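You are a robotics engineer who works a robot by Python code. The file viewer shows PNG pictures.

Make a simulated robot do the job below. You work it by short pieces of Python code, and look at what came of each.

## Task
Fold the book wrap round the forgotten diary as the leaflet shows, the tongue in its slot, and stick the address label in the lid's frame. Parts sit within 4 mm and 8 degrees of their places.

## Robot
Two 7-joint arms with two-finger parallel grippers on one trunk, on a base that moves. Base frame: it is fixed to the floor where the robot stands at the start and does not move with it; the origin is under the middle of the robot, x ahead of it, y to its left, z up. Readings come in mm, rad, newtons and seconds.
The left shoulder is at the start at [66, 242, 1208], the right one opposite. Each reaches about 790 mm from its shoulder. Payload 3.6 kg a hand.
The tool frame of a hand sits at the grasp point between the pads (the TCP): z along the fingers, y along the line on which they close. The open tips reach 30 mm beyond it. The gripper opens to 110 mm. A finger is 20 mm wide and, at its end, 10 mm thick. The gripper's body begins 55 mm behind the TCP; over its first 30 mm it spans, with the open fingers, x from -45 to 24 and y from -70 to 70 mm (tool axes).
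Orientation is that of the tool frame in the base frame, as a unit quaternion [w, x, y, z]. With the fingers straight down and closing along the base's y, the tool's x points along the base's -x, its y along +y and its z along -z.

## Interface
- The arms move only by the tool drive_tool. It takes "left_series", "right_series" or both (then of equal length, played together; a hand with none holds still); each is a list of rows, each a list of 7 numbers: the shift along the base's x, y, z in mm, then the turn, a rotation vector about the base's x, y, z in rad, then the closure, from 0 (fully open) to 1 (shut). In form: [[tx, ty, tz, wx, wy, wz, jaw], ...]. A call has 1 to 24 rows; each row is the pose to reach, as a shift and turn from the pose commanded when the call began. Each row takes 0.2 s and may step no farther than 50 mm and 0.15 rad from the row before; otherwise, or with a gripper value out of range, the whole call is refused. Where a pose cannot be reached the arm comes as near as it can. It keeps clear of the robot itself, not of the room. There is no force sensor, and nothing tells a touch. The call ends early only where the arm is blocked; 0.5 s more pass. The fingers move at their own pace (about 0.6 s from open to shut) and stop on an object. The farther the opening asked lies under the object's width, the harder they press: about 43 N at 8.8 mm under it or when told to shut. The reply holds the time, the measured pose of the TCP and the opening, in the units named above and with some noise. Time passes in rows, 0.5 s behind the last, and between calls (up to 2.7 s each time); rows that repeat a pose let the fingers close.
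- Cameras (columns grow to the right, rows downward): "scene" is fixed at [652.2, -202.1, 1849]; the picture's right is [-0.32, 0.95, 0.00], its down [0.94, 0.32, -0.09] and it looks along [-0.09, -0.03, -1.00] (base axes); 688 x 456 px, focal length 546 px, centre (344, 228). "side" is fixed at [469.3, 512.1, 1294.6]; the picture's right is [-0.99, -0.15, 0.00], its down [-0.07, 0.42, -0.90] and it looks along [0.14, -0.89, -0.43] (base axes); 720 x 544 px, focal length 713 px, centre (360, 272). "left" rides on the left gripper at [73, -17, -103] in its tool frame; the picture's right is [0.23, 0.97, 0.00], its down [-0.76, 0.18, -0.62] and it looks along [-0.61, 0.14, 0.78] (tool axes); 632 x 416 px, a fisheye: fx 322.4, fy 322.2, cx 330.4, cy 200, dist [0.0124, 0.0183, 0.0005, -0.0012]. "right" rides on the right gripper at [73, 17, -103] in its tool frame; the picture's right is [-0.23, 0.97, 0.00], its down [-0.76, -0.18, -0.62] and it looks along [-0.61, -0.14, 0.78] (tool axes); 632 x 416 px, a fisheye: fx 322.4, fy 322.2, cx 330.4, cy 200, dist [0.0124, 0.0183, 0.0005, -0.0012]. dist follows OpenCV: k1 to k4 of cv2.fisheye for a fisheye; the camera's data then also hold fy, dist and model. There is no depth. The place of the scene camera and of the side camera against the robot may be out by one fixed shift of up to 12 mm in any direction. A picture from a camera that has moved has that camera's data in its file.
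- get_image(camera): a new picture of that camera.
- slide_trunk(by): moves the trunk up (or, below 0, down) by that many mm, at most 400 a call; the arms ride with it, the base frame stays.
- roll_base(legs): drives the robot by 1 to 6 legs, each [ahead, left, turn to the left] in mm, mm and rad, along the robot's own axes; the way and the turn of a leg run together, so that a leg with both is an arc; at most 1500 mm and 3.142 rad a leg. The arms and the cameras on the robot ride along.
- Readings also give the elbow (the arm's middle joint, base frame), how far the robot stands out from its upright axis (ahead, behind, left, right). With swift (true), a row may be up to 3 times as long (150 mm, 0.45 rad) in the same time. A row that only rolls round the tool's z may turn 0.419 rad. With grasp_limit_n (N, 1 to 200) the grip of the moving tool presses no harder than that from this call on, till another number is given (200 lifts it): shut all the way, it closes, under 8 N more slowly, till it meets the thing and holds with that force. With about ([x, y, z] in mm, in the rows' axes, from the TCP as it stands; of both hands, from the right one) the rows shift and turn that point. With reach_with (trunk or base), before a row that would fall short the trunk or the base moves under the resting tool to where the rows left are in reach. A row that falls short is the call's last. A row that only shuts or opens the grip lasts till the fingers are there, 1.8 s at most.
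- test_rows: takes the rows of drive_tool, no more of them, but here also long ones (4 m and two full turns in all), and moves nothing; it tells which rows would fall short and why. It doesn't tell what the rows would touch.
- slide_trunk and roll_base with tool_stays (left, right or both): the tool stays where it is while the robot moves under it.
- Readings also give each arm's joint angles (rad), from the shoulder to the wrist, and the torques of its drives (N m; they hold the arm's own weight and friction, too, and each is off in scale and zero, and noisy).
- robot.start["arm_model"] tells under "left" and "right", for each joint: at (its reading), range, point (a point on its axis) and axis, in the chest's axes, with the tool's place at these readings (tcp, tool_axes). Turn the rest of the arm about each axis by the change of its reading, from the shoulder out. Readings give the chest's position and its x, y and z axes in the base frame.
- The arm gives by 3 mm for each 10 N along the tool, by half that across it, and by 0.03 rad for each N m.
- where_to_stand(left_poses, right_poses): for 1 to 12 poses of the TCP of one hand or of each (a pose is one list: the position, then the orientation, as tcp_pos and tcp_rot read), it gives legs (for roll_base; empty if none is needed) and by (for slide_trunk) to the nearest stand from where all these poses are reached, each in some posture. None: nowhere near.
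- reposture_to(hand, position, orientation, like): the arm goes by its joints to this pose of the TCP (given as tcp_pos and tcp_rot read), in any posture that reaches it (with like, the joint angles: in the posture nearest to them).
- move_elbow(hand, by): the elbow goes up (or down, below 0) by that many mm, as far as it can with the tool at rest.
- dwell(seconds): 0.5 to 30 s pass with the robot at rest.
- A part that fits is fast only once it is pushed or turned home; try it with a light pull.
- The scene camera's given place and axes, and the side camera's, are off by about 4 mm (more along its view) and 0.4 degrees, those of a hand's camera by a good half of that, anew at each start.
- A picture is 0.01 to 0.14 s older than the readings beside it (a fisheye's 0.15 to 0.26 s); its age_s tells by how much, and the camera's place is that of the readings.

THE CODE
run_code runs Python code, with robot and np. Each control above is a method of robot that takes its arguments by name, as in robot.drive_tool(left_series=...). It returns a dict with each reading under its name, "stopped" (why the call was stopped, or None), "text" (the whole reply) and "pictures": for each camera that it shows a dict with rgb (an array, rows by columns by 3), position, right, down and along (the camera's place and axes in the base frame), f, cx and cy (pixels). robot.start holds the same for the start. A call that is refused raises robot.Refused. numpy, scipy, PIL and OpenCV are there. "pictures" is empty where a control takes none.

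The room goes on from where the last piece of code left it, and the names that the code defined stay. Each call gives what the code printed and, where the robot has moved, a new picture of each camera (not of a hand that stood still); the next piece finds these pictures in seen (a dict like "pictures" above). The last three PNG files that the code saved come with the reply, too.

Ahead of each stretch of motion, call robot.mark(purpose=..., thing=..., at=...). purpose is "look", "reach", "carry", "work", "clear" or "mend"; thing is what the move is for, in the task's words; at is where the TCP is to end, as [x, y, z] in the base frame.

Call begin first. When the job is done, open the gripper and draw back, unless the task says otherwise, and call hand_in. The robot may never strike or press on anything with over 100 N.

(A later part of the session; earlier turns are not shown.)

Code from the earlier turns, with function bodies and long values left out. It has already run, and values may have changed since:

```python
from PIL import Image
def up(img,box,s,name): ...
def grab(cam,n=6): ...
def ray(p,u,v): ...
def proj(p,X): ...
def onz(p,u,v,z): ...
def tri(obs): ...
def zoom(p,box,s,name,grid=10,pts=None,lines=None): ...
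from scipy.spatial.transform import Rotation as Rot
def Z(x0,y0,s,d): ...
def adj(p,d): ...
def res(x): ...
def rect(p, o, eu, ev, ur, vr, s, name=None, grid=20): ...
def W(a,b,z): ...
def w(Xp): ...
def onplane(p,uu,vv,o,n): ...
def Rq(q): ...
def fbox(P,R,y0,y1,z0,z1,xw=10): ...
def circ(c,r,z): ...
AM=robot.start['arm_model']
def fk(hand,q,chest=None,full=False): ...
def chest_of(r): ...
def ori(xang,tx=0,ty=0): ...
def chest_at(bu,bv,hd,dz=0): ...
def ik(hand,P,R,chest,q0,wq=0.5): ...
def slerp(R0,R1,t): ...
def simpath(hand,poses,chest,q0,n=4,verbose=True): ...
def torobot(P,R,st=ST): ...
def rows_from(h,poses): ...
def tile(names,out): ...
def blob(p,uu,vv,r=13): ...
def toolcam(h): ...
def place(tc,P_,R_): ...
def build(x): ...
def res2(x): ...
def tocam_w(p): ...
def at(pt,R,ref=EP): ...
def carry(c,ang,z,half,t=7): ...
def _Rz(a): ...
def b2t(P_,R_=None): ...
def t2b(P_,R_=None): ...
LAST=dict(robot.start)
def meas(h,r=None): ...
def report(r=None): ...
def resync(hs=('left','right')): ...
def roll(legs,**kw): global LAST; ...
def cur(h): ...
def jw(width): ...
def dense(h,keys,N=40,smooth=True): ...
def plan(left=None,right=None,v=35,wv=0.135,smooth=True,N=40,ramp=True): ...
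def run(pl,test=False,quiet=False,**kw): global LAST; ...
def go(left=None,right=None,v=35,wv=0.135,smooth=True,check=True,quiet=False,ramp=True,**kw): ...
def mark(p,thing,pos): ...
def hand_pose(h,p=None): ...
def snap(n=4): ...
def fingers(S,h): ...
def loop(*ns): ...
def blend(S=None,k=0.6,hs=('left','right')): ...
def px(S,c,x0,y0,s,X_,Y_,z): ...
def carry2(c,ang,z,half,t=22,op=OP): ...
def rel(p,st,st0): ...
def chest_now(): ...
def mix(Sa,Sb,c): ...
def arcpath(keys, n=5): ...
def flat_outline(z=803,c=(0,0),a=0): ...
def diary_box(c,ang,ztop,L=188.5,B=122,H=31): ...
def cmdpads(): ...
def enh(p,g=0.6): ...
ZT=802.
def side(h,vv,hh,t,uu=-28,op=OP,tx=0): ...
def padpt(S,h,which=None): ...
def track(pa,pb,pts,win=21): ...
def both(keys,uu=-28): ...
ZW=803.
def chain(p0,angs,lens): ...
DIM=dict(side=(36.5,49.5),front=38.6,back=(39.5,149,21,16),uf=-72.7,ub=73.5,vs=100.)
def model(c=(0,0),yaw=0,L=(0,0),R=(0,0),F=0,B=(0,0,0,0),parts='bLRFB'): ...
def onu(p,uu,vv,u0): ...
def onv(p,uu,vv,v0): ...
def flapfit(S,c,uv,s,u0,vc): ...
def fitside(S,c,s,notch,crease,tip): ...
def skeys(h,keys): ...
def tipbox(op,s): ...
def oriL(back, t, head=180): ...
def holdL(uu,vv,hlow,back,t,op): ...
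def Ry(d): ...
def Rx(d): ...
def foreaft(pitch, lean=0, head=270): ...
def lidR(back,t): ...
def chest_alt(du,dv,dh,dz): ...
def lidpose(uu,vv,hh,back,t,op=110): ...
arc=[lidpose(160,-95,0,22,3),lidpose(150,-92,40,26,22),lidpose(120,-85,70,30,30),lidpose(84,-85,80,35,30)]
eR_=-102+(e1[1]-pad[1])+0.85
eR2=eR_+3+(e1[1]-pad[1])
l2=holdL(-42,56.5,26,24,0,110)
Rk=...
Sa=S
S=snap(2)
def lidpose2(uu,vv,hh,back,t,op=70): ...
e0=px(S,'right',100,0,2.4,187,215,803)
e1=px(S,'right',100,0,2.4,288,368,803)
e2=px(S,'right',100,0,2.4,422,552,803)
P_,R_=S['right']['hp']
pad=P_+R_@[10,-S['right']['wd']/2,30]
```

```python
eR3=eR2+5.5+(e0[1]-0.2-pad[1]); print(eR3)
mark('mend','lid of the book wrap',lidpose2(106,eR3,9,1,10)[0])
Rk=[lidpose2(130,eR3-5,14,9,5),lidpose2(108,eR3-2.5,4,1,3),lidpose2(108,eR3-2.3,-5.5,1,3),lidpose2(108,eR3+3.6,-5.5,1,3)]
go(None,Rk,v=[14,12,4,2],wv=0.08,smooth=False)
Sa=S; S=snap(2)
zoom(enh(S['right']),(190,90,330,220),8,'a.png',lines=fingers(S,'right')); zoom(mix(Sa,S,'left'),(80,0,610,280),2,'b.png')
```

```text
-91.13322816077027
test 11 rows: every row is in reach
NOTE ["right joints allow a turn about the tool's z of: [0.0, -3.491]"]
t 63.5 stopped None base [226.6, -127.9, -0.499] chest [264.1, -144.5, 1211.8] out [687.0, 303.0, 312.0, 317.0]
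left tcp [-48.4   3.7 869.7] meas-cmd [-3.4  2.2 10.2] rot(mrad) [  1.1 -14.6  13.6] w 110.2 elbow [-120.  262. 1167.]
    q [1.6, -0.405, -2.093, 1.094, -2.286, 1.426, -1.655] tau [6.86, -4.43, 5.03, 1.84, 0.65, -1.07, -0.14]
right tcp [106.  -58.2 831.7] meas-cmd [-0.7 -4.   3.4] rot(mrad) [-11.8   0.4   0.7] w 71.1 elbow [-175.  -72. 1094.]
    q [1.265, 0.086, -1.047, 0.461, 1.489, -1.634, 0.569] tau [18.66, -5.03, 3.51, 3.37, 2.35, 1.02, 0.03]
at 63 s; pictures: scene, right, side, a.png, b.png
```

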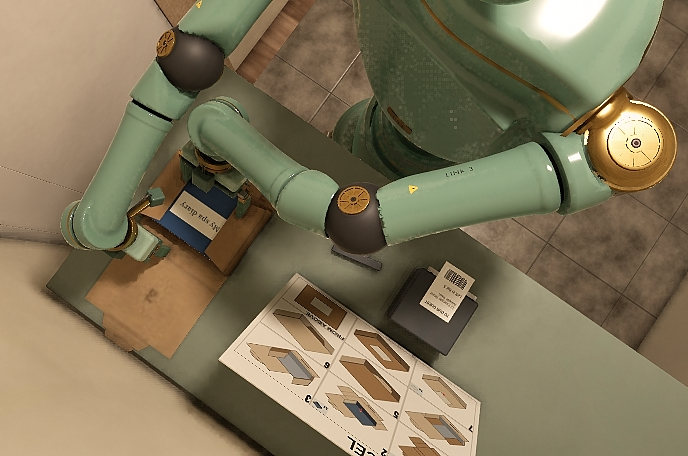

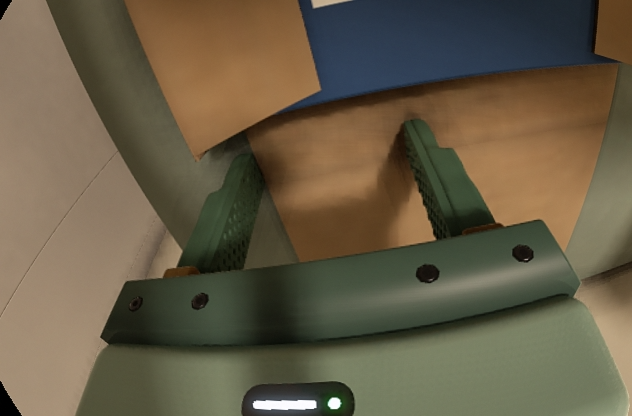

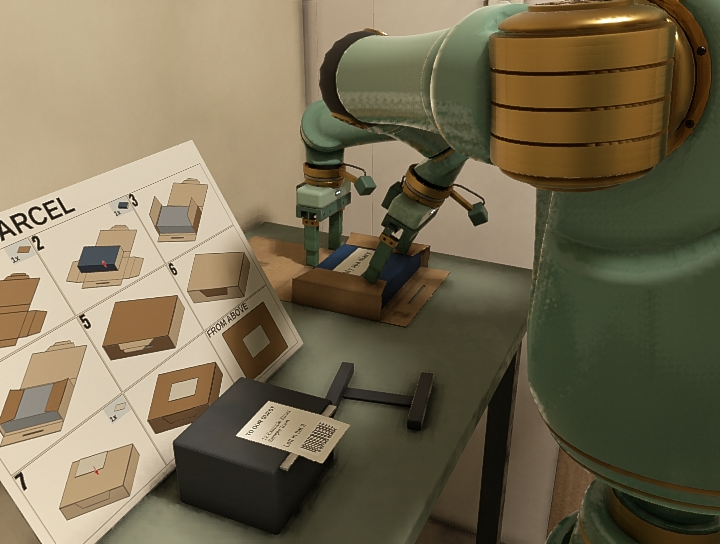

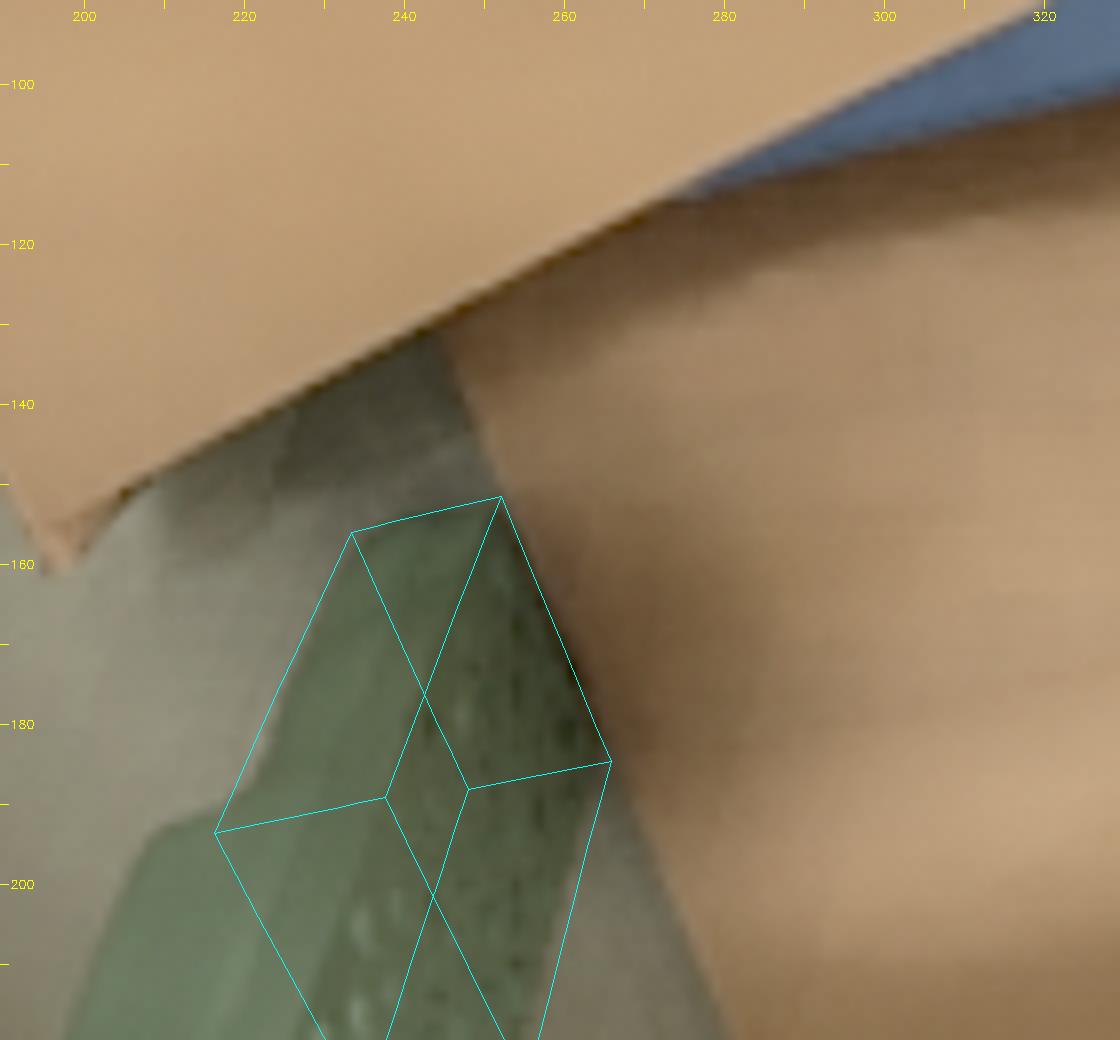

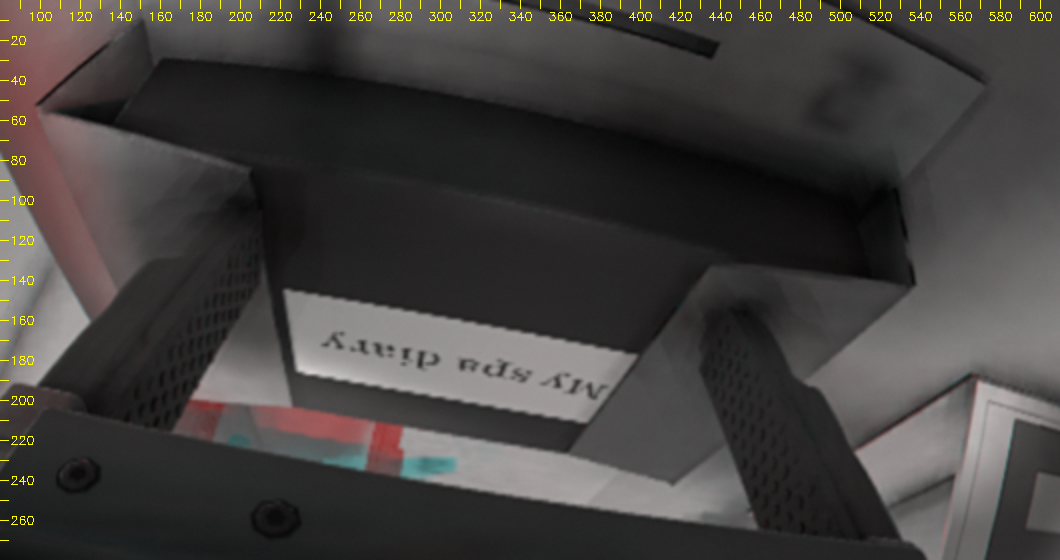

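```python
np.set_printoptions(precision=2,suppress=True)
S=snap(4); S0=S
Image.fromarray(S['scene']['rgb']).save('a.png')
zoom(S['right'],(100,60,532,416),2.5,'b.png')
Image.fromarray(S['side']['rgb']).resize((1080,816),Image.BICUBIC).save('c.png')
report()
print(cur('right'),eR3)
print(DIM)
```

```text
t 63.5 stopped None base [226.6, -127.9, -0.499] chest [264.1, -144.5, 1211.8] out [687.0, 303.0, 312.0, 317.0]
left tcp [-48.45   3.69 869.7 ] meas-cmd [-3.38  2.19 10.23] rot(mrad) [  1.1  -14.59  13.61] w 110.2 elbow [-120.  262. 1167.]
    q [1.6, -0.405, -2.093, 1.094, -2.286, 1.426, -1.655] tau [6.86, -4.43, 5.03, 1.84, 0.65, -1.07, -0.14]
right tcp [105.97 -58.19 831.7 ] meas-cmd [-0.71 -4.02  3.41] rot(mrad) [-11.79   0.39   0.72] w 71.1 elbow [-175.  -72. 1094.]
    q [1.265, 0.086, -1.047, 0.461, 1.489, -1.634, 0.569] tau [18.66, -5.03, 3.51, 3.37, 2.35, 1.02, 0.03]
(array([106.69, -54.17, 828.29]), array([[-1.  , -0.02,  0.02],
       [-0.02,  1.  ,  0.05],
       [-0.02,  0.05, -1.  ]])) -91.13322816077027
{'side': (36.5, 49.5), 'front': 38.6, 'back': (39.5, 149, 21, 16), 'uf': -72.7, 'ub': 73.5, 'vs': 100.0}
at 63 s; pictures: a.png, b.png, c.png
```

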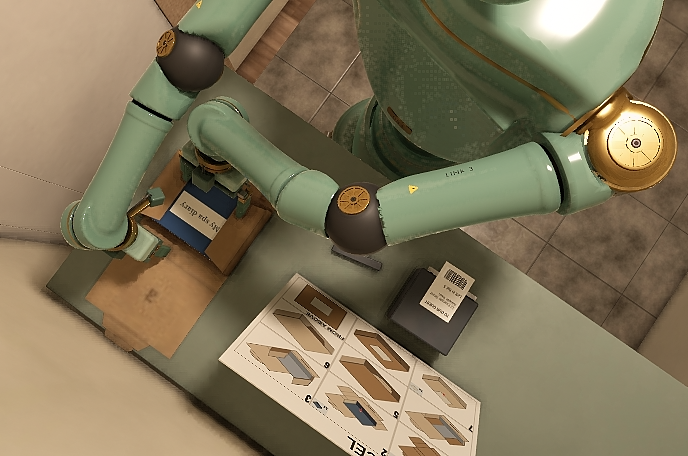

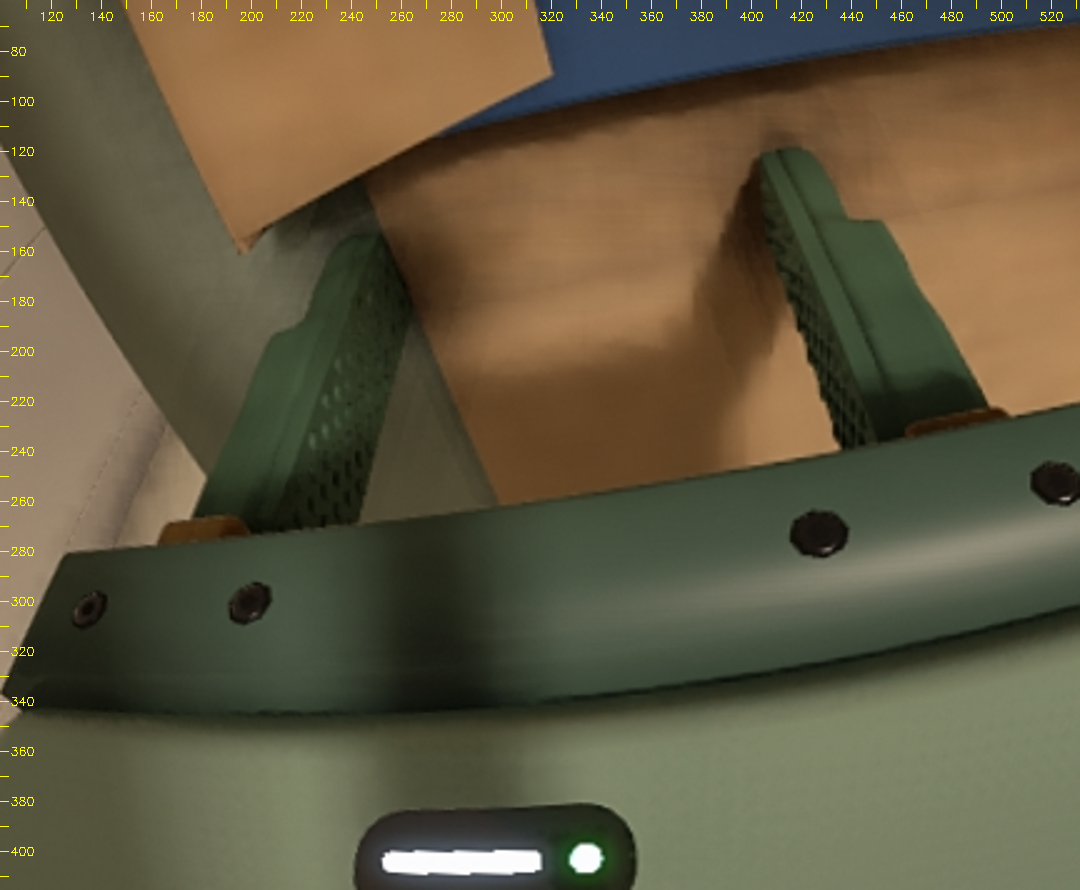

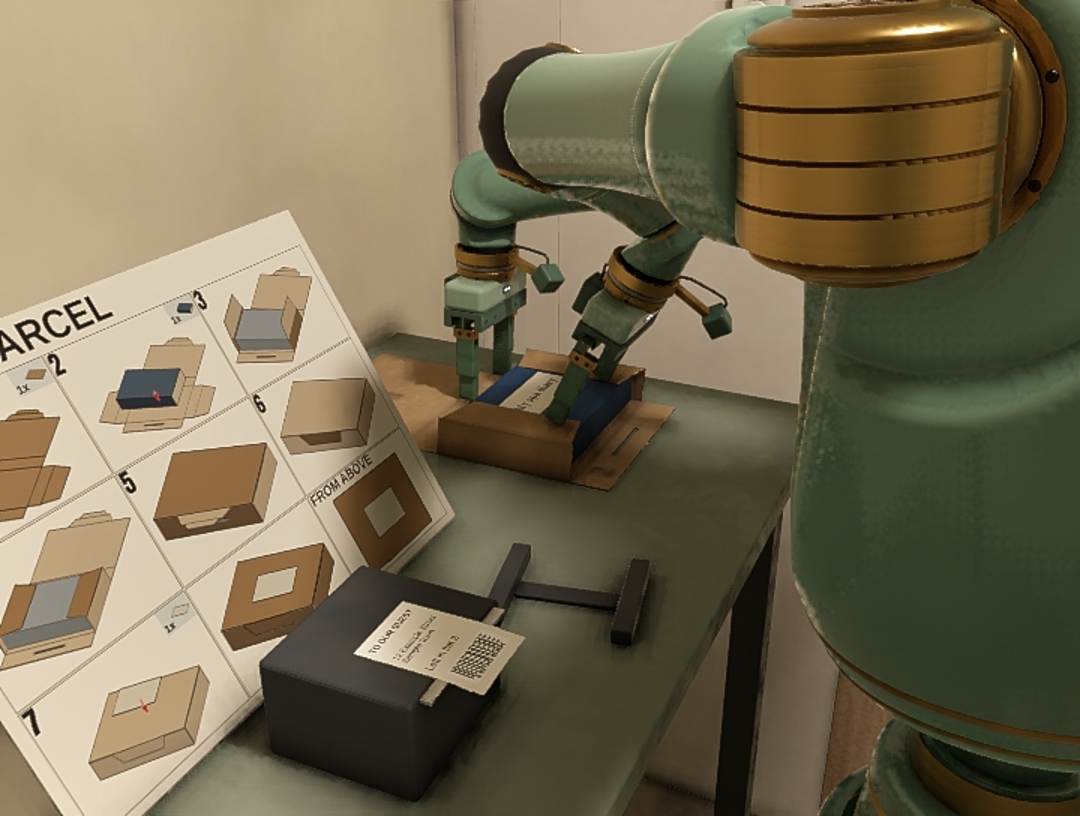

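```python
K=[lidpose2(108,eR3+4.1,-1.5,1,3),lidpose2(107.7,eR3+4.5,2.7,1,4),lidpose2(106.2,eR3+4.8,8.8,1,8)]
mark('work','lid of the book wrap',K[-1][0])
go(right=K,v=3.0,wv=0.03)
S=snap(4)
zoom(S['right'],(100,60,532,416),2.5,'b.png')
zoom(S['side'],(230,190,470,340),4.5,'c.png')
print(padpt(S,'right'))
```

```text
test 7 rows: every row is in reach
NOTE ["right joints allow a turn about the tool's z of: [2.443, -3.491]"]
t 65.1 stopped None base [226.6, -127.8, -0.499] chest [265.2, -143.9, 1210.0] out [689.0, 303.0, 313.0, 338.0]
left tcp [-47.96   3.11 869.5 ] meas-cmd [-2.89  1.61 10.03] rot(mrad) [  1.1  -14.59  13.61] w 110.2 elbow [-126.  263. 1165.]
    q [1.599, -0.407, -2.093, 1.091, -2.286, 1.426, -1.655] tau [5.86, -1.29, 2.92, 0.91, 0.67, -0.82, -0.26]
right tcp [104.54 -54.76 845.4 ] meas-cmd [-0.37  1.11  0.03] rot(mrad) [ 3.67  2.4  -0.29] w 70.4 elbow [-183.  -93. 1088.]
    q [1.25, 0.147, -0.983, 0.557, 1.574, -1.698, 0.585] tau [26.01, -0.51, 4.71, 2.51, 0.26, 0.12, 0.02]
[105.94 -85.35 810.98]
at 65 s; pictures: scene, right, side, b.png, c.png
```

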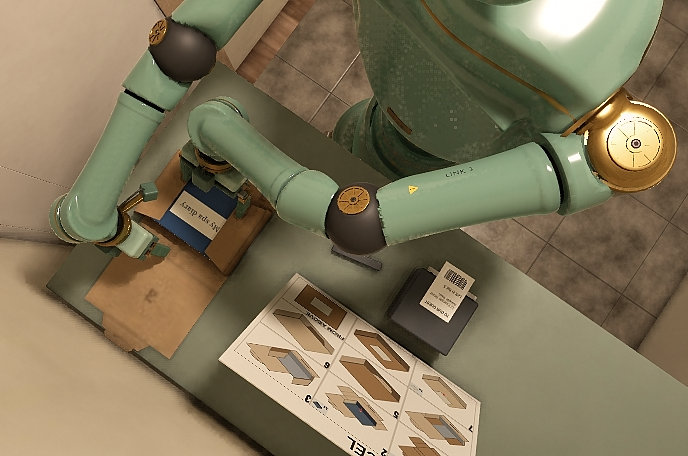

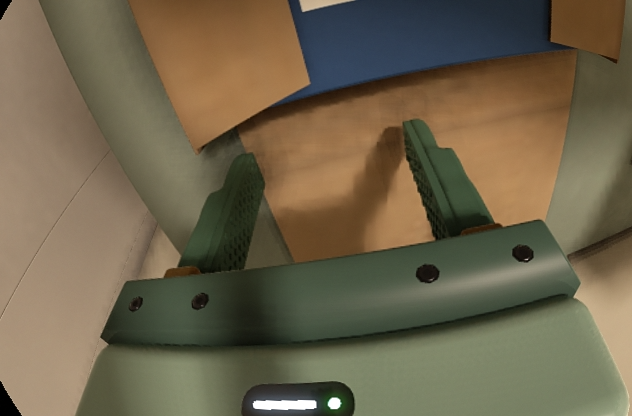

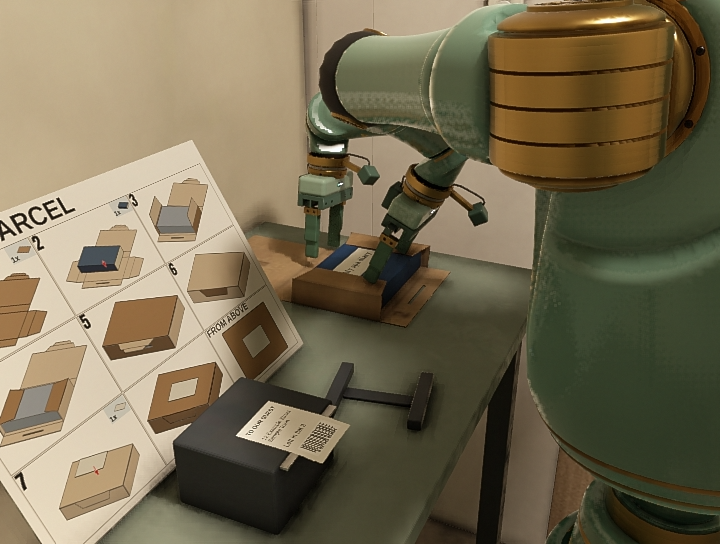

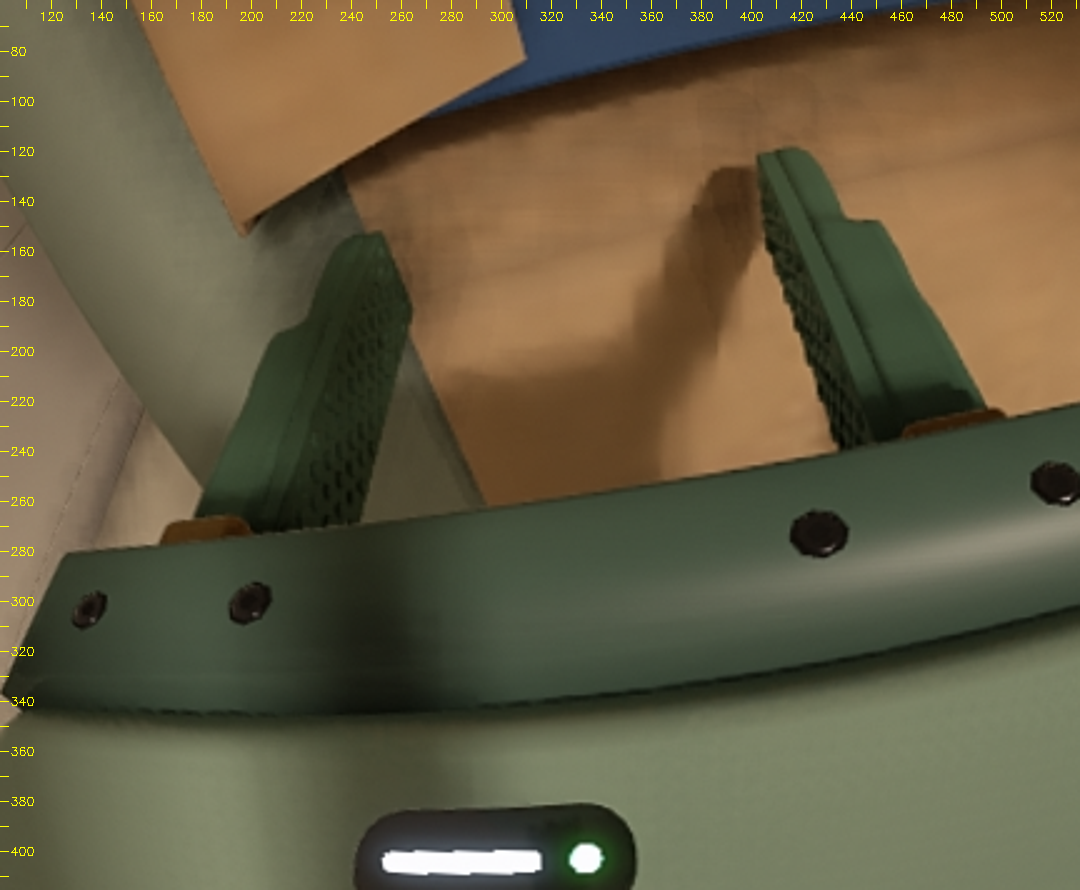

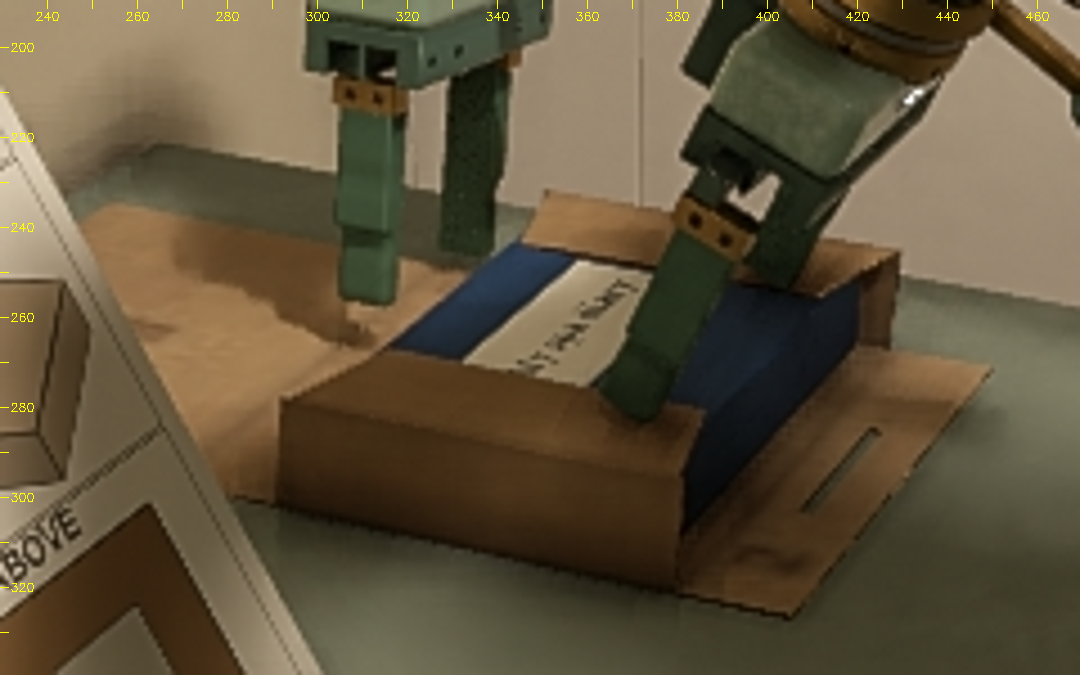

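```python
S=snap(8); S1=S
im=rect(enh(S['scene'],0.75),np.array([0,0,ZT]),np.array([1.,0,0]),np.array([0,1.,0]),(-200,360),(-300,220),2,'a.png')
zoom(enh(S['scene'],0.75),(20,120,300,380),4,'b.png',lines=model((2.5,4),1.3,(92,88),(83,97),0,(0,0,0,0))+[[(-254,-165,ZT),(293,-165,ZT),(293,200,ZT)]])
zoom(enh(S['left'],0.8),(0,0,632,416),1.8,'c.png',grid=20)
```

```text
at 65 s; pictures: a.png, b.png, c.png
```

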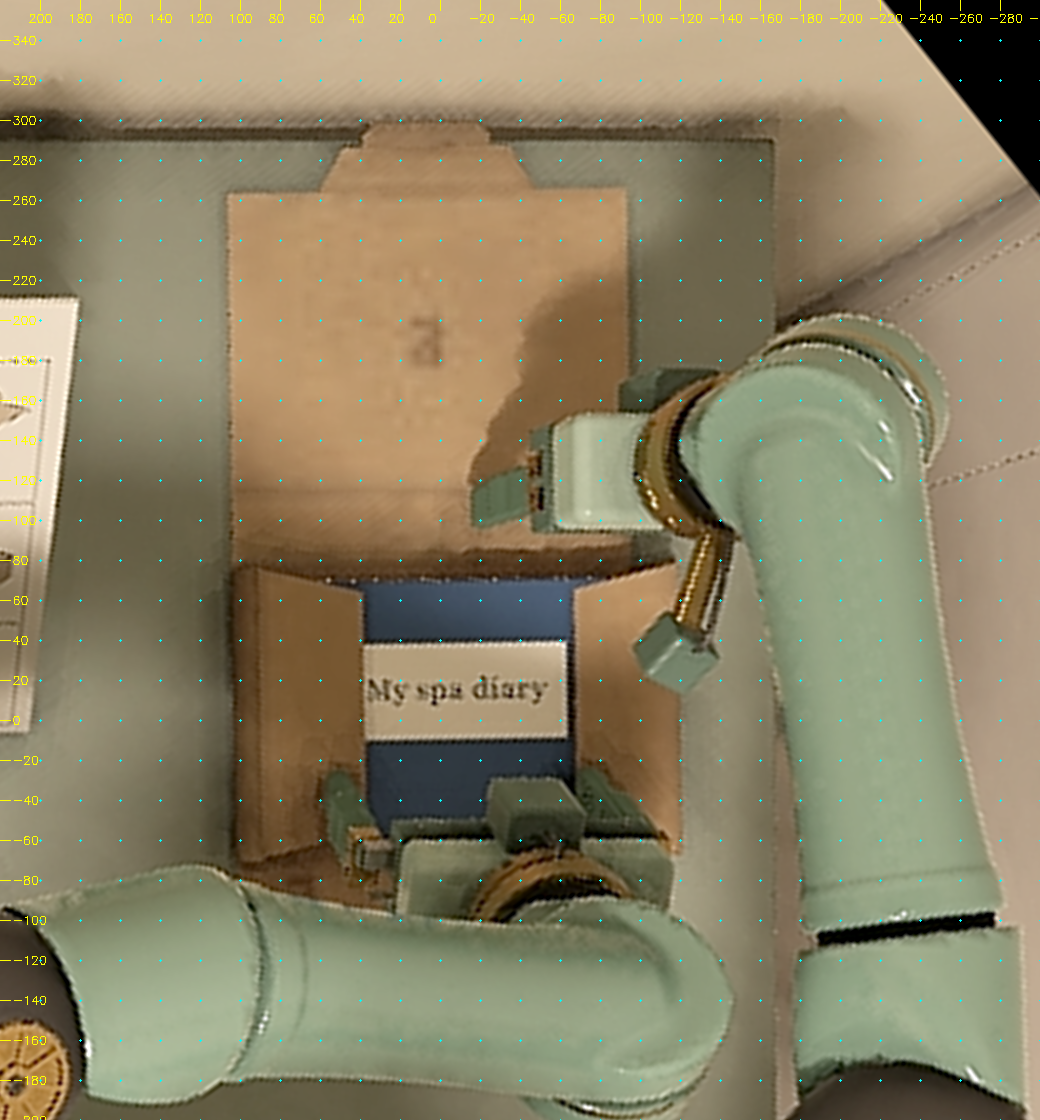

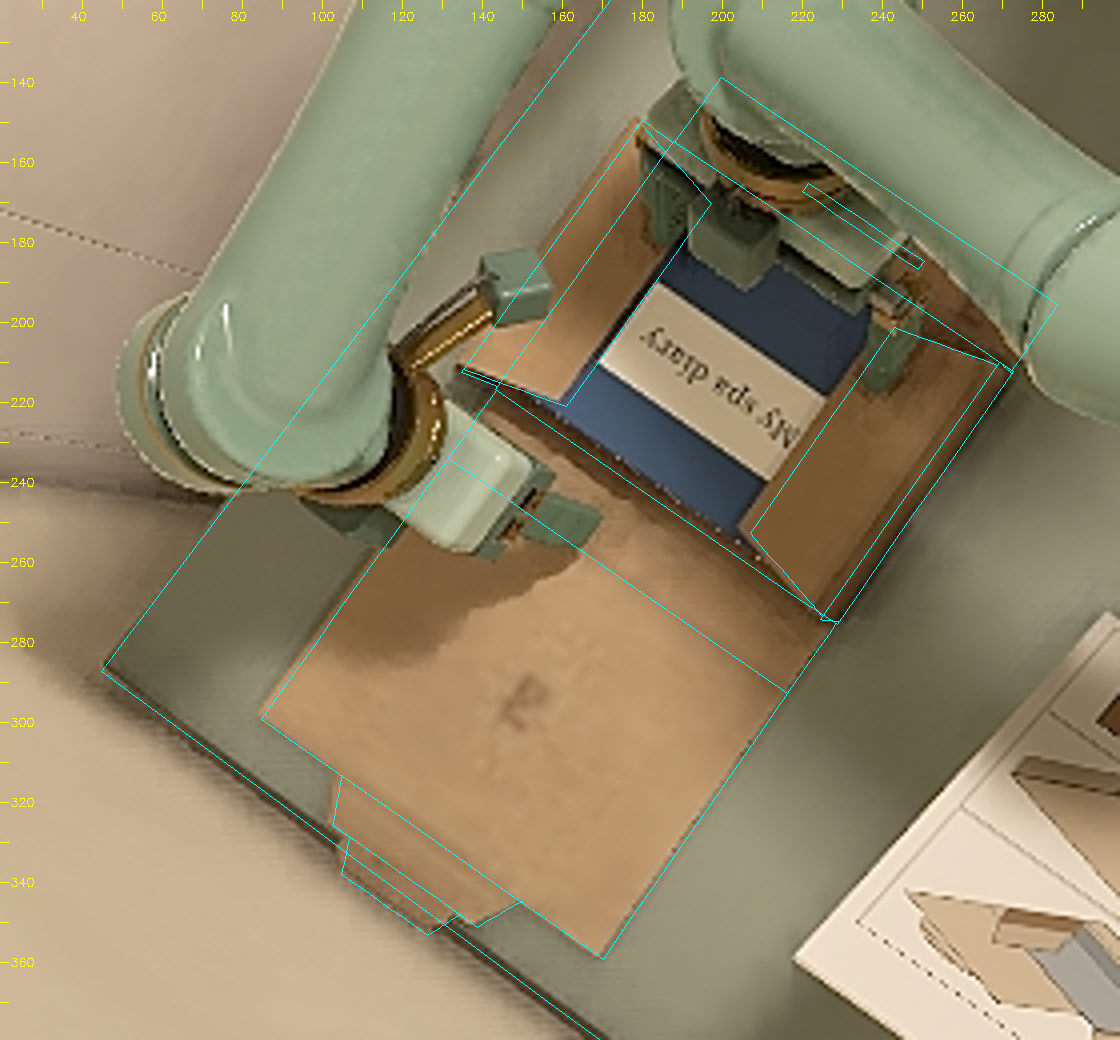

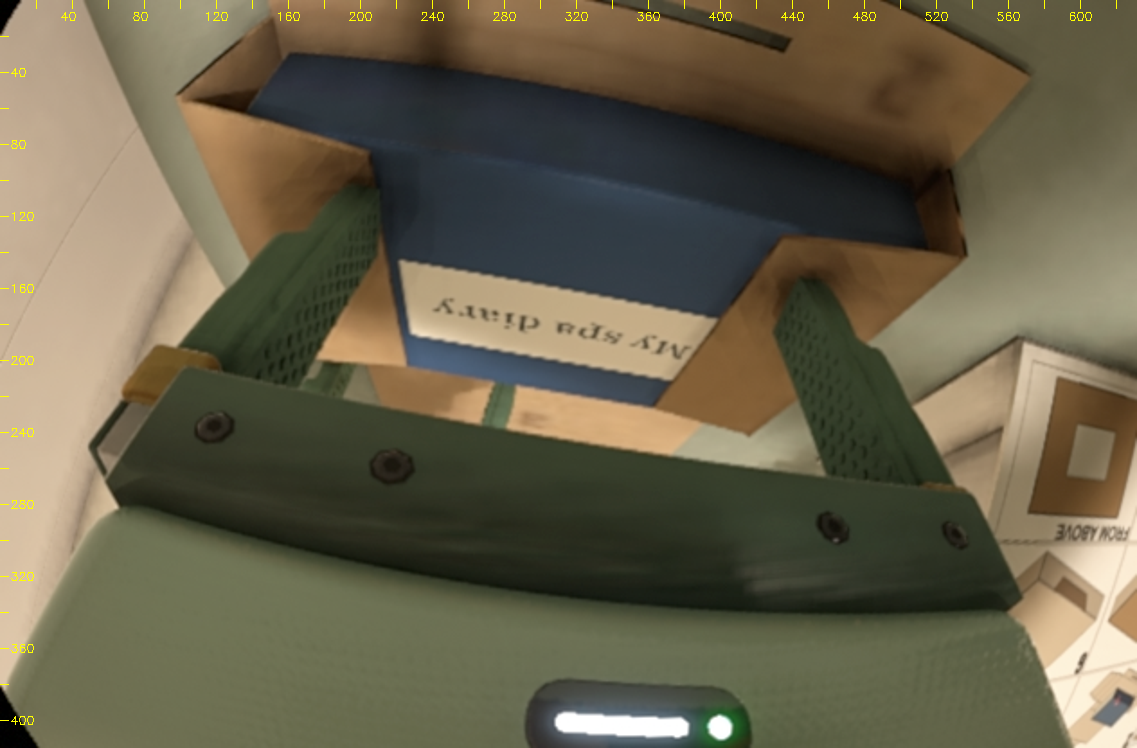

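```python
def RZ(d): return _Rz(np.radians(d))
def swing(pose,C,psi):
    C3=np.array([C[0],C[1],0.]); return (C3+RZ(psi)@(np.array(pose[0],float)-C3),RZ(psi)@pose[1],*pose[2:])
PC=dict(c=np.array([3.,4.5]),yaw=0.5)
def pw(a,b,z,pc=None):
    pc=pc or PC; return RZ(pc['yaw'])@np.array([a,b,0.])+[pc['c'][0],pc['c'][1],ZW+z]
def pcswing(pc,C,psi):
    c=np.array(C)+RZ(psi)[:2,:2]@(pc['c']-np.array(C)); return dict(c=c,yaw=pc['yaw']+psi)
print({h:np.round(AM[h]['range'],2).tolist() for h in AM})
ch=chest_now(); qL=np.array(LAST['left_joint angles']); qR=np.array(LAST['right_joint angles'])
Lc=(*cur('left'),0.0)
Rr=RZ(PC['yaw'])@Ry(3)@ori(180)
Rp=(*at(pw(71.7,-100.5,4),Rr,(10,0,30)),1.0)
print(Rp)
for C,psi in [((-40,110),-25),((-60,90),-23),((-20,110),-26),((-40,70),-23)]:
    pc=pcswing(PC,C,psi); print('C',C,psi,'centre',pc['c'],'corner',pw(262,-99.3,0,pc))
    simpath('left',[swing(Lc,C,psi*k/2)[:2] for k in (1,2)],ch,qL)
    simpath('right',[swing(Rp,C,psi*k/2)[:2] for k in (0,1,2)],ch,qR)
```

```text
{'left': [[-1.15, 2.97], [-0.4, 2.57], [-2.57, 2.57], [0.03, 2.51], [-2.86, 2.86], [-2.86, 2.86], [-3.0, 3.0]], 'right': [[-1.15, 2.97], [-0.4, 2.57], [-2.57, 2.57], [0.03, 2.51], [-2.86, 2.86], [-2.86, 2.86], [-3.0, 3.0]]}
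(array([ 87.13, -95.27, 836.44]), array([[-1.  , -0.01, -0.05],
       [-0.01,  1.  , -0.  ],
       [ 0.05, -0.  , -1.  ]]), 1.0)
C (-40, 110) -25 centre [-45.61  -3.79] corner [ 151.62 -202.8   803.  ]
left [-68.43   5.17 859.47] err 0.0  1.59 -0.34 -2.07  1.24 -2.36  1.36 -1.74 elbow [-113.  279. 1163.]
left [-90.45  13.81 859.47] err 0.0  1.62 -0.28 -2.08  1.41 -2.40  1.28 -1.79 elbow [-101.  294. 1170.]
right [ 87.13 -95.27 836.44] err 0.0  1.25  0.17 -1.04  0.54  1.52 -1.76  0.63 elbow [-186.  -97. 1088.]
right [  39.69 -117.92  836.44] err 0.0  1.12  0.43 -1.03  1.01  1.62 -1.89  1.06 elbow [-234. -167. 1061.]
right [ -11.53 -129.77  836.44] err 0.0  1.03  0.62 -1.04  1.32  1.68 -1.91  1.40 elbow [-280. -213. 1053.]
C (-60, 90) -23 centre [-35.42 -13.32] corner [ 168.64 -205.32  803.  ]
left [-63.01   0.3  859.47] err 0.0  1.57 -0.35 -2.06  1.19 -2.37  1.37 -1.77 elbow [-116.  276. 1158.]
left [-80.83   2.7  859.47] err 0.0  1.59 -0.31 -2.06  1.32 -2.39  1.30 -1.83 elbow [-107.  288. 1163.]
right [ 87.13 -95.27 836.44] err 0.0  1.25  0.17 -1.04  0.54  1.52 -1.76  0.63 elbow [-186.  -97. 1088.]
right [  47.24 -120.88  836.44] err 0.0  1.14  0.40 -1.03  0.94  1.61 -1.87  1.00 elbow [-228. -160. 1064.]
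right [   3.04 -138.03  836.44] err 0.0  1.05  0.58 -1.03  1.23  1.67 -1.90  1.31 elbow [-269. -204. 1055.]
C (-20, 110) -26 centre [-45.58   5.09] corner [ 148.15 -197.33  803.  ]
left [-68.83   9.92 859.47] err 0.0  1.60 -0.33 -2.09  1.27 -2.35  1.34 -1.72 elbow [-110.  282. 1167.]
left [-90.09  23.47 859.47] err 0.0  1.64 -0.26 -2.10  1.46 -2.40  1.26 -1.76 elbow [ -96.  301. 1176.]
right [ 87.13 -95.27 836.44] err 0.0  1.25  0.17 -1.04  0.54  1.52 -1.76  0.63 elbow [-186.  -97. 1088.]
right [  38.21 -114.11  836.44] err 0.0  1.12  0.43 -1.04  1.03  1.62 -1.89  1.09 elbow [-235. -168. 1060.]
right [ -13.7  -121.46  836.44] err 0.0  1.02  0.62 -1.05  1.35  1.69 -1.91  1.45 elbow [-280. -212. 1052.]
C (-40, 70) -23 centre [-26.01  -7.09] corner [ 178.04 -199.1   803.  ]
left [-58.62   3.89 859.47] err 0.0  1.58 -0.34 -2.07  1.20 -2.36  1.35 -1.76 elbow [-114.  279. 1160.]
left [-71.43   8.93 859.47] err 0.0  1.60 -0.29 -2.07  1.33 -2.38  1.27 -1.83 elbow [-103.  293. 1166.]
right [ 87.13 -95.27 836.44] err 0.0  1.25  0.17 -1.04  0.54  1.52 -1.76  0.63 elbow [-186.  -97. 1088.]
right [  51.63 -117.3   836.44] err 0.0  1.15  0.38 -1.03  0.91  1.60 -1.87  0.99 elbow [-223. -155. 1065.]
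right [  12.45 -131.81  836.44] err 0.0  1.07  0.54 -1.03  1.18  1.66 -1.90  1.30 elbow [-260. -195. 1055.]
at 65 s; pictures: none, as the robot has not moved
```

```python
def boxpts(x0,x1,y0,y1,z0,z1,d=4):
    xs=np.linspace(x0,x1,max(2,int(abs(x1-x0)/d)+1)); ys=np.linspace(y0,y1,max(2,int(abs(y1-y0)/d)+1)); zs=np.linspace(z0,z1,max(2,int(abs(z1-z0)/d)+1))
    G=np.stack(np.meshgrid(xs,ys,zs,indexing='ij'),-1)
    m=np.zeros(G.shape[:3],bool); m[[0,-1]]=True; m[:,[0,-1]]=True; m[:,:,[0,-1]]=True
    return G[m]
def cylpts(r,z0,z1,d=8):
    return np.array([[r*np.cos(a),r*np.sin(a),z] for z in np.arange(z0,z1+.1,d) for a in np.arange(0,6.28,d/r)])
def handpts(h,op):
    a=op/2; s=1 if h=='right' else -1
    F=np.vstack([boxpts(-10,10,k*a,k*(a+9),8,30,2) for k in(1,-1)]+[boxpts(-11,11,k*a,k*(a+15),-55,8,3) for k in(1,-1)])
    cam=np.array([73,17*s,-103.]); 
    B=np.vstack([boxpts(-45,24,-70,70,-85,-55,5),boxpts(-45,30,-60,60,-120,-85,8),cylpts(46,-240,-120),cam+boxpts(-16,20,-18,18,-24,10,6),np.linspace(cam+[0,0,-15],[40,8*s,-150],8)])
    return F,B
def inpc(X,pc): return (np.atleast_2d(X)-[pc['c'][0],pc['c'][1],ZW])@RZ(pc['yaw'])
def lidframe(t1,t2):
    p=chain((73.5,0),(t1,t2),(39.5,149)); l=np.radians(t1+t2)
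    return np.array([p[1][0],0,p[1][1]]),np.array([np.cos(l),0,np.sin(l)]),np.array([np.sin(l),0,-np.cos(l)])
def lidpts(t1,t2,t3=0,t4=0):
    p=chain((73.5,0),(t1,t2,t3,t4),DIM['back']); out=[]
    for i,(w0,w1) in enumerate([(99.3,99.3),(99.3,99.3),(52,42),(32,25)]):
        for f in np.linspace(0,1,int(DIM['back'][i]/3)+2):
            q=p[i]*(1-f)+p[i+1]*f; w=w0*(1-f)+w1*f
            out+=[[q[0],b,q[1]] for b in np.linspace(-w,w,int(2*w/3))]
    return np.array(out)
from scipy.spatial import cKDTree
def Rpc(phi,t,rho=0,head=180): return Ry(-phi)@ori(head,0,t)@RZ(rho)
def topw(Pp,Rp_,pc): return (pw(*Pp,pc),RZ(pc['yaw'])@Rp_)
def lidtouch(t1,t2,s,b,phi,t,rho=0,gap=0):
    o,e,n=lidframe(t1,t2); R_=Rpc(phi,t,rho); F,B=handpts('right',0)
    P_=o+s*e+[0,b,0]-R_@[0,0,30]; X=P_+F@R_.T; m=(X[:,1]>-99.3)&((X-o)@e<149)
    d=((X[m]-o)@n); k=np.argmin(d); P_=P_+n*(1.0+gap-d[k]); cs=(X[m][k]-o)@e
    return P_,R_,cs,F[m][k]
def seg(p,q,n=20): return np.linspace(p,q,n)
def armclear(ptsR,ptsL):
    return min(np.linalg.norm(seg(ptsR[i],ptsR[j])[:,None]-seg(ptsL[k],ptsL[l])[None],axis=2).min() for i,j in((0,3),(3,5)) for k,l in((0,3),(3,5)))
C,psi=(-50,100),-24
pc=pcswing(PC,C,psi); print(pc,pw(262,-99.3,0,pc))
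Lf=swing(Lc,C,psi); oL=simpath('left',[Lf[:2]],ch,qL)[-1]
XL=np.vstack(handpts('left',110))@Lf[1].T+Lf[0]+[0,0,10]; TL=cKDTree(XL)
oR=simpath('right',[swing(Rp,C,psi*k/2)[:2] for k in (0,1,2)],ch,qR)[-1]
def evalpath(spec,pc,q0):
    q=q0; out=[]
    for sp in spec:
        P_,R_,cs,fp=lidtouch(*sp); Pw,Rw=topw(P_,R_,pc); o=simpath('right',[(Pw,Rw)],ch,q,verbose=False)[-1]; q=o[0]
        F,B=handpts('right',0); lp=lidpts(sp[0],sp[1]); T=cKDTree(lp)
        dB=T.query(P_+B@R_.T)[0].min(); XR=Pw+np.vstack([F,B])@Rw.T
        dL=TL.query(XR)[0].min(); dLl=cKDTree(inpc(XL,pc)).query(lp)[0].min()
        Fw=Pw+F@Rw.T; low=Fw[Fw[:,2]<803]
        print(sp,'tip',(P_+R_@[0,0,30]).round(0),'cs %.0f'%cs,'fz %.0f'%fp[2],'body-lid %.0f'%dB,'hand-hand %.0f'%dL,'lid-L %.0f'%dLl,'vmin %.0f'%XR[:,1].min(),'tabl %.0f'%(-166.5-low[:,1].max() if len(low) else 99),'err %.1f'%o[1],'elb',o[2][3].round(0),'wr',o[2][5].round(0),'arm %.0f'%armclear(o[2],oL[2]),q.round(1))
        out.append((Pw,Rw,1.0))
    return out
spec=[(0,0,130,-92,30,33,0,2),(4,3,128,-86,30,33),(12,9,125,-80,28,35),(24,18,120,-76,22,35),(40,28,116,-74,12,35),(60,30,114,-72,5,32),(80,30,112,-70,0,28),(90,40,110,-70,0,24),(90,65,108,-70,0,20),(90,88,108,-70,0,18)]
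_=evalpath(spec,pc,oR[0])
```

```text
{'c': array([-40.43,  -8.8 ]), 'yaw': -23.5} [ 160.25 -204.34  803.  ]
left [-85.56   8.01 859.47] err 0.0  1.63 -0.31 -2.11  1.37 -2.35  1.25 -1.78 elbow [-106.  287. 1174.]
right [ 87.13 -95.27 836.44] err 0.0  1.25  0.17 -1.04  0.54  1.52 -1.76  0.63 elbow [-186.  -97. 1088.]
right [  43.53 -119.51  836.44] err 0.0  1.13  0.41 -1.03  0.98  1.62 -1.88  1.03 elbow [-231. -164. 1062.]
right [  -4.15 -134.16  836.44] err 0.0  1.04  0.60 -1.03  1.28  1.68 -1.90  1.36 elbow [-274. -209. 1054.]
(0, 0, 130, -92, 30, 33, 0, 2) tip [243. -92. -40.] cs 121 fz -4 body-lid 27 hand-hand 140 lid-L 109 vmin -323 tabl 12 err 5.3 elb [-217. -140. 1061.] wr [   9. -259.  924.] arm 185 [ 1.1  0.3 -0.6  0.2  1.8 -1.  -0.4]
(4, 3, 128, -86, 30, 33) tip [246. -86. -30.] cs 120 fz -16 body-lid 24 hand-hand 140 lid-L 109 vmin -319 tabl 8 err 3.0 elb [-214. -138. 1066.] wr [  16. -256.  934.] arm 183 [ 1.1  0.3 -0.6  0.2  1.7 -1.  -0.4]
(12, 9, 125, -80, 28, 35) tip [249. -80.   1.] cs 129 fz -25 body-lid 26 hand-hand 149 lid-L 109 vmin -325 tabl 6 err 0.2 elb [-207. -142. 1081.] wr [  28. -263.  963.] arm 187 [ 1.2  0.3 -0.6  0.2  1.8 -1.1 -0.3]
(24, 18, 120, -76, 22, 35) tip [239. -76.  52.] cs 130 fz -31 body-lid 18 hand-hand 143 lid-L 109 vmin -325 tabl 99 err 0.0 elb [-237. -178. 1068.] wr [  36. -262. 1022.] arm 219 [ 1.1  0.4 -0.6  0.6  1.7 -1.3  0.2]
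(40, 28, 116, -74, 12, 35) tip [181. -74. 119.] cs 149 fz -19 body-lid 31 hand-hand 128 lid-L 109 vmin -313 tabl 99 err 0.0 elb [-276. -225. 1075.] wr [  11. -250. 1099.] arm 260 [ 1.1  0.6 -0.7  1.1  1.9 -1.5  0.8]
(60, 30, 114, -72, 5, 32) tip [108. -72. 148.] cs 148 fz -10 body-lid 40 hand-hand 102 lid-L 109 vmin -282 tabl 99 err 0.0 elb [-313. -259. 1087.] wr [ -31. -218. 1137.] arm 286 [ 1.1  0.8 -0.8  1.5  2.  -1.7  1.1]
(80, 30, 112, -70, 0, 28) tip [ 53. -70. 148.] cs 111 fz 30 body-lid 44 hand-hand 74 lid-L 70 vmin -252 tabl 99 err 0.0 elb [-333. -273. 1095.] wr [ -61. -189. 1145.] arm 268 [ 1.   0.9 -0.9  1.7  2.1 -1.7  1.3]
(90, 40, 110, -70, 0, 24) tip [ 11. -70. 131.] cs 114 fz 30 body-lid 53 hand-hand 31 lid-L 4 vmin -221 tabl 99 err 0.0 elb [-353. -281. 1094.] wr [ -94. -159. 1135.] arm 232 [ 1.   1.  -0.9  1.9  2.  -1.7  1.5]
(90, 65, 108, -70, 0, 20) tip [-21. -70.  92.] cs 116 fz 30 body-lid 68 hand-hand 2 lid-L 1 vmin -193 tabl 99 err 0.0 elb [-366. -281. 1082.] wr [-118. -134. 1102.] arm 190 [ 0.9  1.  -0.9  2.   1.8 -1.6  1.5]
(90, 88, 108, -70, 0, 18) tip [-34. -70.  47.] cs 118 fz 30 body-lid 79 hand-hand 0 lid-L 1 vmin -180 tabl 99 err 0.0 elb [-373. -274. 1064.] wr [-127. -122. 1060.] arm 166 [ 0.8  0.9 -1.   2.   1.7 -1.6  1.5]
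at 65 s; pictures: none, as the robot has not moved
```

```python
def Rfa(pitch,lean,head):   # jaws fore and aft in the parcel frame; lean about the closing line (wrist to +b), then pitch (wrist to the robot)
    return Ry(-pitch)@Rx(-lean)@ori(head)
def nearpad(head): return 1 if head==270 else -1
print(ori(270),ori(90))
def padpose(a,b,z,pitch,lean,head,op,pc,dz=30):
    R_=Rfa(pitch,lean,head); s=1 if (R_@[0,1,0])[0]<0 else -1
    P_=np.array([a,b,z])-R_@[0,s*op/2,dz]; return (*topw(P_,R_,pc),jw(op))
for dd in [(0,0,0,0),(-80,0,0,0),(-140,0,0,0)]:
    c2=chest_alt(*dd); print('---',dd)
    for head in (270,90):
        print('left head',head)
        simpath('left',[padpose(-112,74,0,3,0,head,25,pc)[:2],padpose(-75,74,28,20,0,head,45,pc)[:2],padpose(-75,74,28,20,25,head,45,pc)[:2]],c2,oL[0])
    for head,lean in ((270,0),(270,-35),(90,0),(90,-35)):
        print('right head',head,lean)
        simpath('right',[padpose(-113,0,40,6,lean,head,37,pc,25)[:2],padpose(-83,0,28,55,lean,head,14,pc,25)[:2]],c2,np.array([0.9,0.9,-1.,1.9,1.7,-1.6,1.5]),n=6)
```

```text
[[-0. -1.  0.]
 [-1.  0.  0.]
 [ 0.  0. -1.]] [[ 0.  1.  0.]
 [ 1. -0.  0.]
 [ 0.  0. -1.]]
--- (0, 0, 0, 0)
left head 270
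left [-103.62   99.37  833.61] err 0.0  1.40  0.01 -1.84  1.52 -2.37  1.54 -0.62 elbow [ -78.  378. 1108.]
left [-69.72  84.63 866.89] err 0.0  1.48  0.02 -1.87  1.64 -2.62  1.52 -0.43 elbow [ -70.  381. 1132.]
left [-63.78  95.87 864.24] err 0.0  1.30  0.33 -1.70  1.76 -2.51  1.05 -0.54 elbow [ -75.  476. 1085.]
left head 90
left [-103.62   99.37  833.61] err 29.9  1.99 -0.38 -2.55  1.68 -1.73  0.54 -2.98 elbow [-117.  277. 1266.]
left [-69.72  84.63 866.89] err 21.9  2.04 -0.38 -2.50  1.64 -1.89  0.68 -2.97 elbow [-122.  277. 1282.]
left [-63.78  95.87 864.24] err 0.0  1.85  0.04 -2.38  1.76 -2.44  0.42 -2.77 elbow [ -59.  392. 1235.]
right head 270 0
right [-129.58   29.96  869.8 ] err 0.0  1.00  0.64 -1.31  2.09  1.60 -2.07  0.67 elbow [-290. -214. 1042.]
right [-131.64   30.86  851.07] err 0.0  0.82  0.58 -1.69  2.19  0.50 -2.26  1.02 elbow [-322. -191.  993.]
right head 270 -35
right [-134.86   16.63  865.3 ] err 0.0  0.63  0.97 -1.01  2.16  1.35 -1.11 -0.12 elbow [-406. -272. 1044.]
right [-133.96   16.23  848.48] err 0.0  0.05  0.85 -0.82  2.22 -0.13 -0.73 -0.06 elbow [-504. -227.  985.]
right head 90 0
right [-129.58   29.96  869.8 ] err 0.1  0.17 -0.38 -0.15  2.09  0.80 -2.83  2.95 elbow [-395.   98.  922.]
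right [-131.64   30.86  851.07] err 0.0 -0.08  0.24 -0.72  2.19 -0.29 -1.54  2.98 elbow [-515.  -57.  903.]
right head 90 -35
right [-134.86   16.63  865.3 ] err 0.0  0.43  0.87 -0.75  2.16  1.39 -1.28  2.98 elbow [-425. -249. 1008.]
right [-133.96   16.23  848.48] err 0.0 -0.11  0.71 -0.60  2.22  0.04 -0.68  2.75 elbow [-535. -192.  963.]
--- (-80, 0, 0, 0)
left head 270
left [-103.62   99.37  833.61] err 0.0  1.43 -0.00 -1.82  1.24 -2.23  1.46 -0.87 elbow [-156.  374. 1118.]
left [-69.72  84.63 866.89] err 0.0  1.49  0.04 -1.83  1.39 -2.48  1.37 -0.64 elbow [-148.  385. 1135.]
left [-63.78  95.87 864.24] err 0.0  1.31  0.30 -1.62  1.48 -2.24  0.97 -0.86 elbow [-152.  467. 1091.]
left head 90
left [-103.62   99.37  833.61] err 56.8  1.92 -0.25 -2.55  1.59 -1.91  0.57 -2.98 elbow [-171.  312. 1250.]
left [-69.72  84.63 866.89] err 48.4  1.97 -0.28 -2.55  1.52 -2.00  0.62 -2.98 elbow [-179.  305. 1265.]
left [-63.78  95.87 864.24] err 17.6  1.90 -0.03 -2.55  1.52 -2.00  0.11 -2.98 elbow [-145.  373. 1247.]
right head 270 0
right [-129.58   29.96  869.8 ] err 0.0  1.07  0.50 -1.25  1.78  1.60 -2.01  0.45 elbow [-335. -182. 1047.]
right [-131.64   30.86  851.07] err 0.0  0.89  0.51 -1.57  1.98  0.48 -2.00  0.80 elbow [-374. -176. 1002.]
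right head 270 -35
right [-134.86   16.63  865.3 ] err 0.0  0.75  0.78 -0.96  1.88  1.50 -1.22 -0.24 elbow [-433. -239. 1023.]
right [-133.96   16.23  848.48] err 0.0  0.25  0.69 -0.79  2.03  0.15 -0.72 -0.31 elbow [-529. -201.  959.]
right head 90 0
right [-129.58   29.96  869.8 ] err 0.0  0.43 -0.31 -0.14  1.78  0.82 -2.70  2.98 elbow [-408.   63.  934.]
right [-131.64   30.86  851.07] err 0.0  0.16  0.18 -0.71  1.98 -0.15 -1.56  2.98 elbow [-516.  -54.  899.]
right head 90 -35
right [-134.86   16.63  865.3 ] err 0.0  0.74  0.77 -0.95  1.88  1.50 -1.23  2.90 elbow [-434. -238. 1022.]
right [-133.96   16.23  848.48] err 0.0  0.24  0.69 -0.78  2.03  0.16 -0.72  2.82 elbow [-530. -200.  958.]
--- (-140, 0, 0, 0)
left head 270
left [-103.62   99.37  833.61] err 0.0  1.43 -0.07 -1.81  0.94 -2.12  1.43 -1.11 elbow [-223.  353. 1119.]
left [-69.72  84.63 866.89] err 0.0  1.48  0.00 -1.81  1.13 -2.34  1.27 -0.84 elbow [-212.  373. 1135.]
left [-63.78  95.87 864.24] err 0.0  1.32  0.23 -1.56  1.20 -2.04  0.96 -1.16 elbow [-212.  445. 1093.]
left head 90
left [-103.62   99.37  833.61] err 78.0  1.87 -0.17 -2.55  1.49 -2.01  0.55 -2.98 elbow [-219.  333. 1236.]
left [-69.72  84.63 866.89] err 69.5  1.90 -0.19 -2.55  1.40 -2.11  0.58 -2.98 elbow [-223.  326. 1246.]
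left [-63.78  95.87 864.24] err 38.6  1.84 -0.00 -2.55  1.37 -2.05  0.07 -2.98 elbow [-201.  382. 1228.]
right head 270 0
right [-129.58   29.96  869.8 ] err 0.0  1.12  0.37 -1.21  1.49  1.57 -1.95  0.27 elbow [-368. -150. 1054.]
right [-131.64   30.86  851.07] err 0.0  0.95  0.43 -1.50  1.78  0.46 -1.82  0.65 elbow [-410. -158. 1009.]
right head 270 -35
right [-134.86   16.63  865.3 ] err 0.0  0.84  0.62 -0.94  1.63  1.57 -1.28 -0.35 elbow [-451. -209. 1018.]
right [-133.96   16.23  848.48] err 0.0  0.39  0.58 -0.78  1.84  0.31 -0.69 -0.47 elbow [-543. -180.  951.]
right head 90 0
right [-129.58   29.96  869.8 ] err 0.0  0.63 -0.23 -0.19  1.49  0.84 -2.51  2.98 elbow [-419.   28.  957.]
right [-131.64   30.86  851.07] err 0.0  0.34  0.13 -0.71  1.78 -0.09 -1.51  2.98 elbow [-521.  -50.  908.]
right head 90 -35
right [-134.86   16.63  865.3 ] err 0.0  0.86  0.64 -0.97  1.63  1.57 -1.26  2.80 elbow [-449. -212. 1023.]
right [-133.96   16.23  848.48] err 0.0  0.41  0.59 -0.81  1.84  0.29 -0.69  2.71 elbow [-541. -184.  954.]
at 65 s; pictures: none, as the robot has not moved
```

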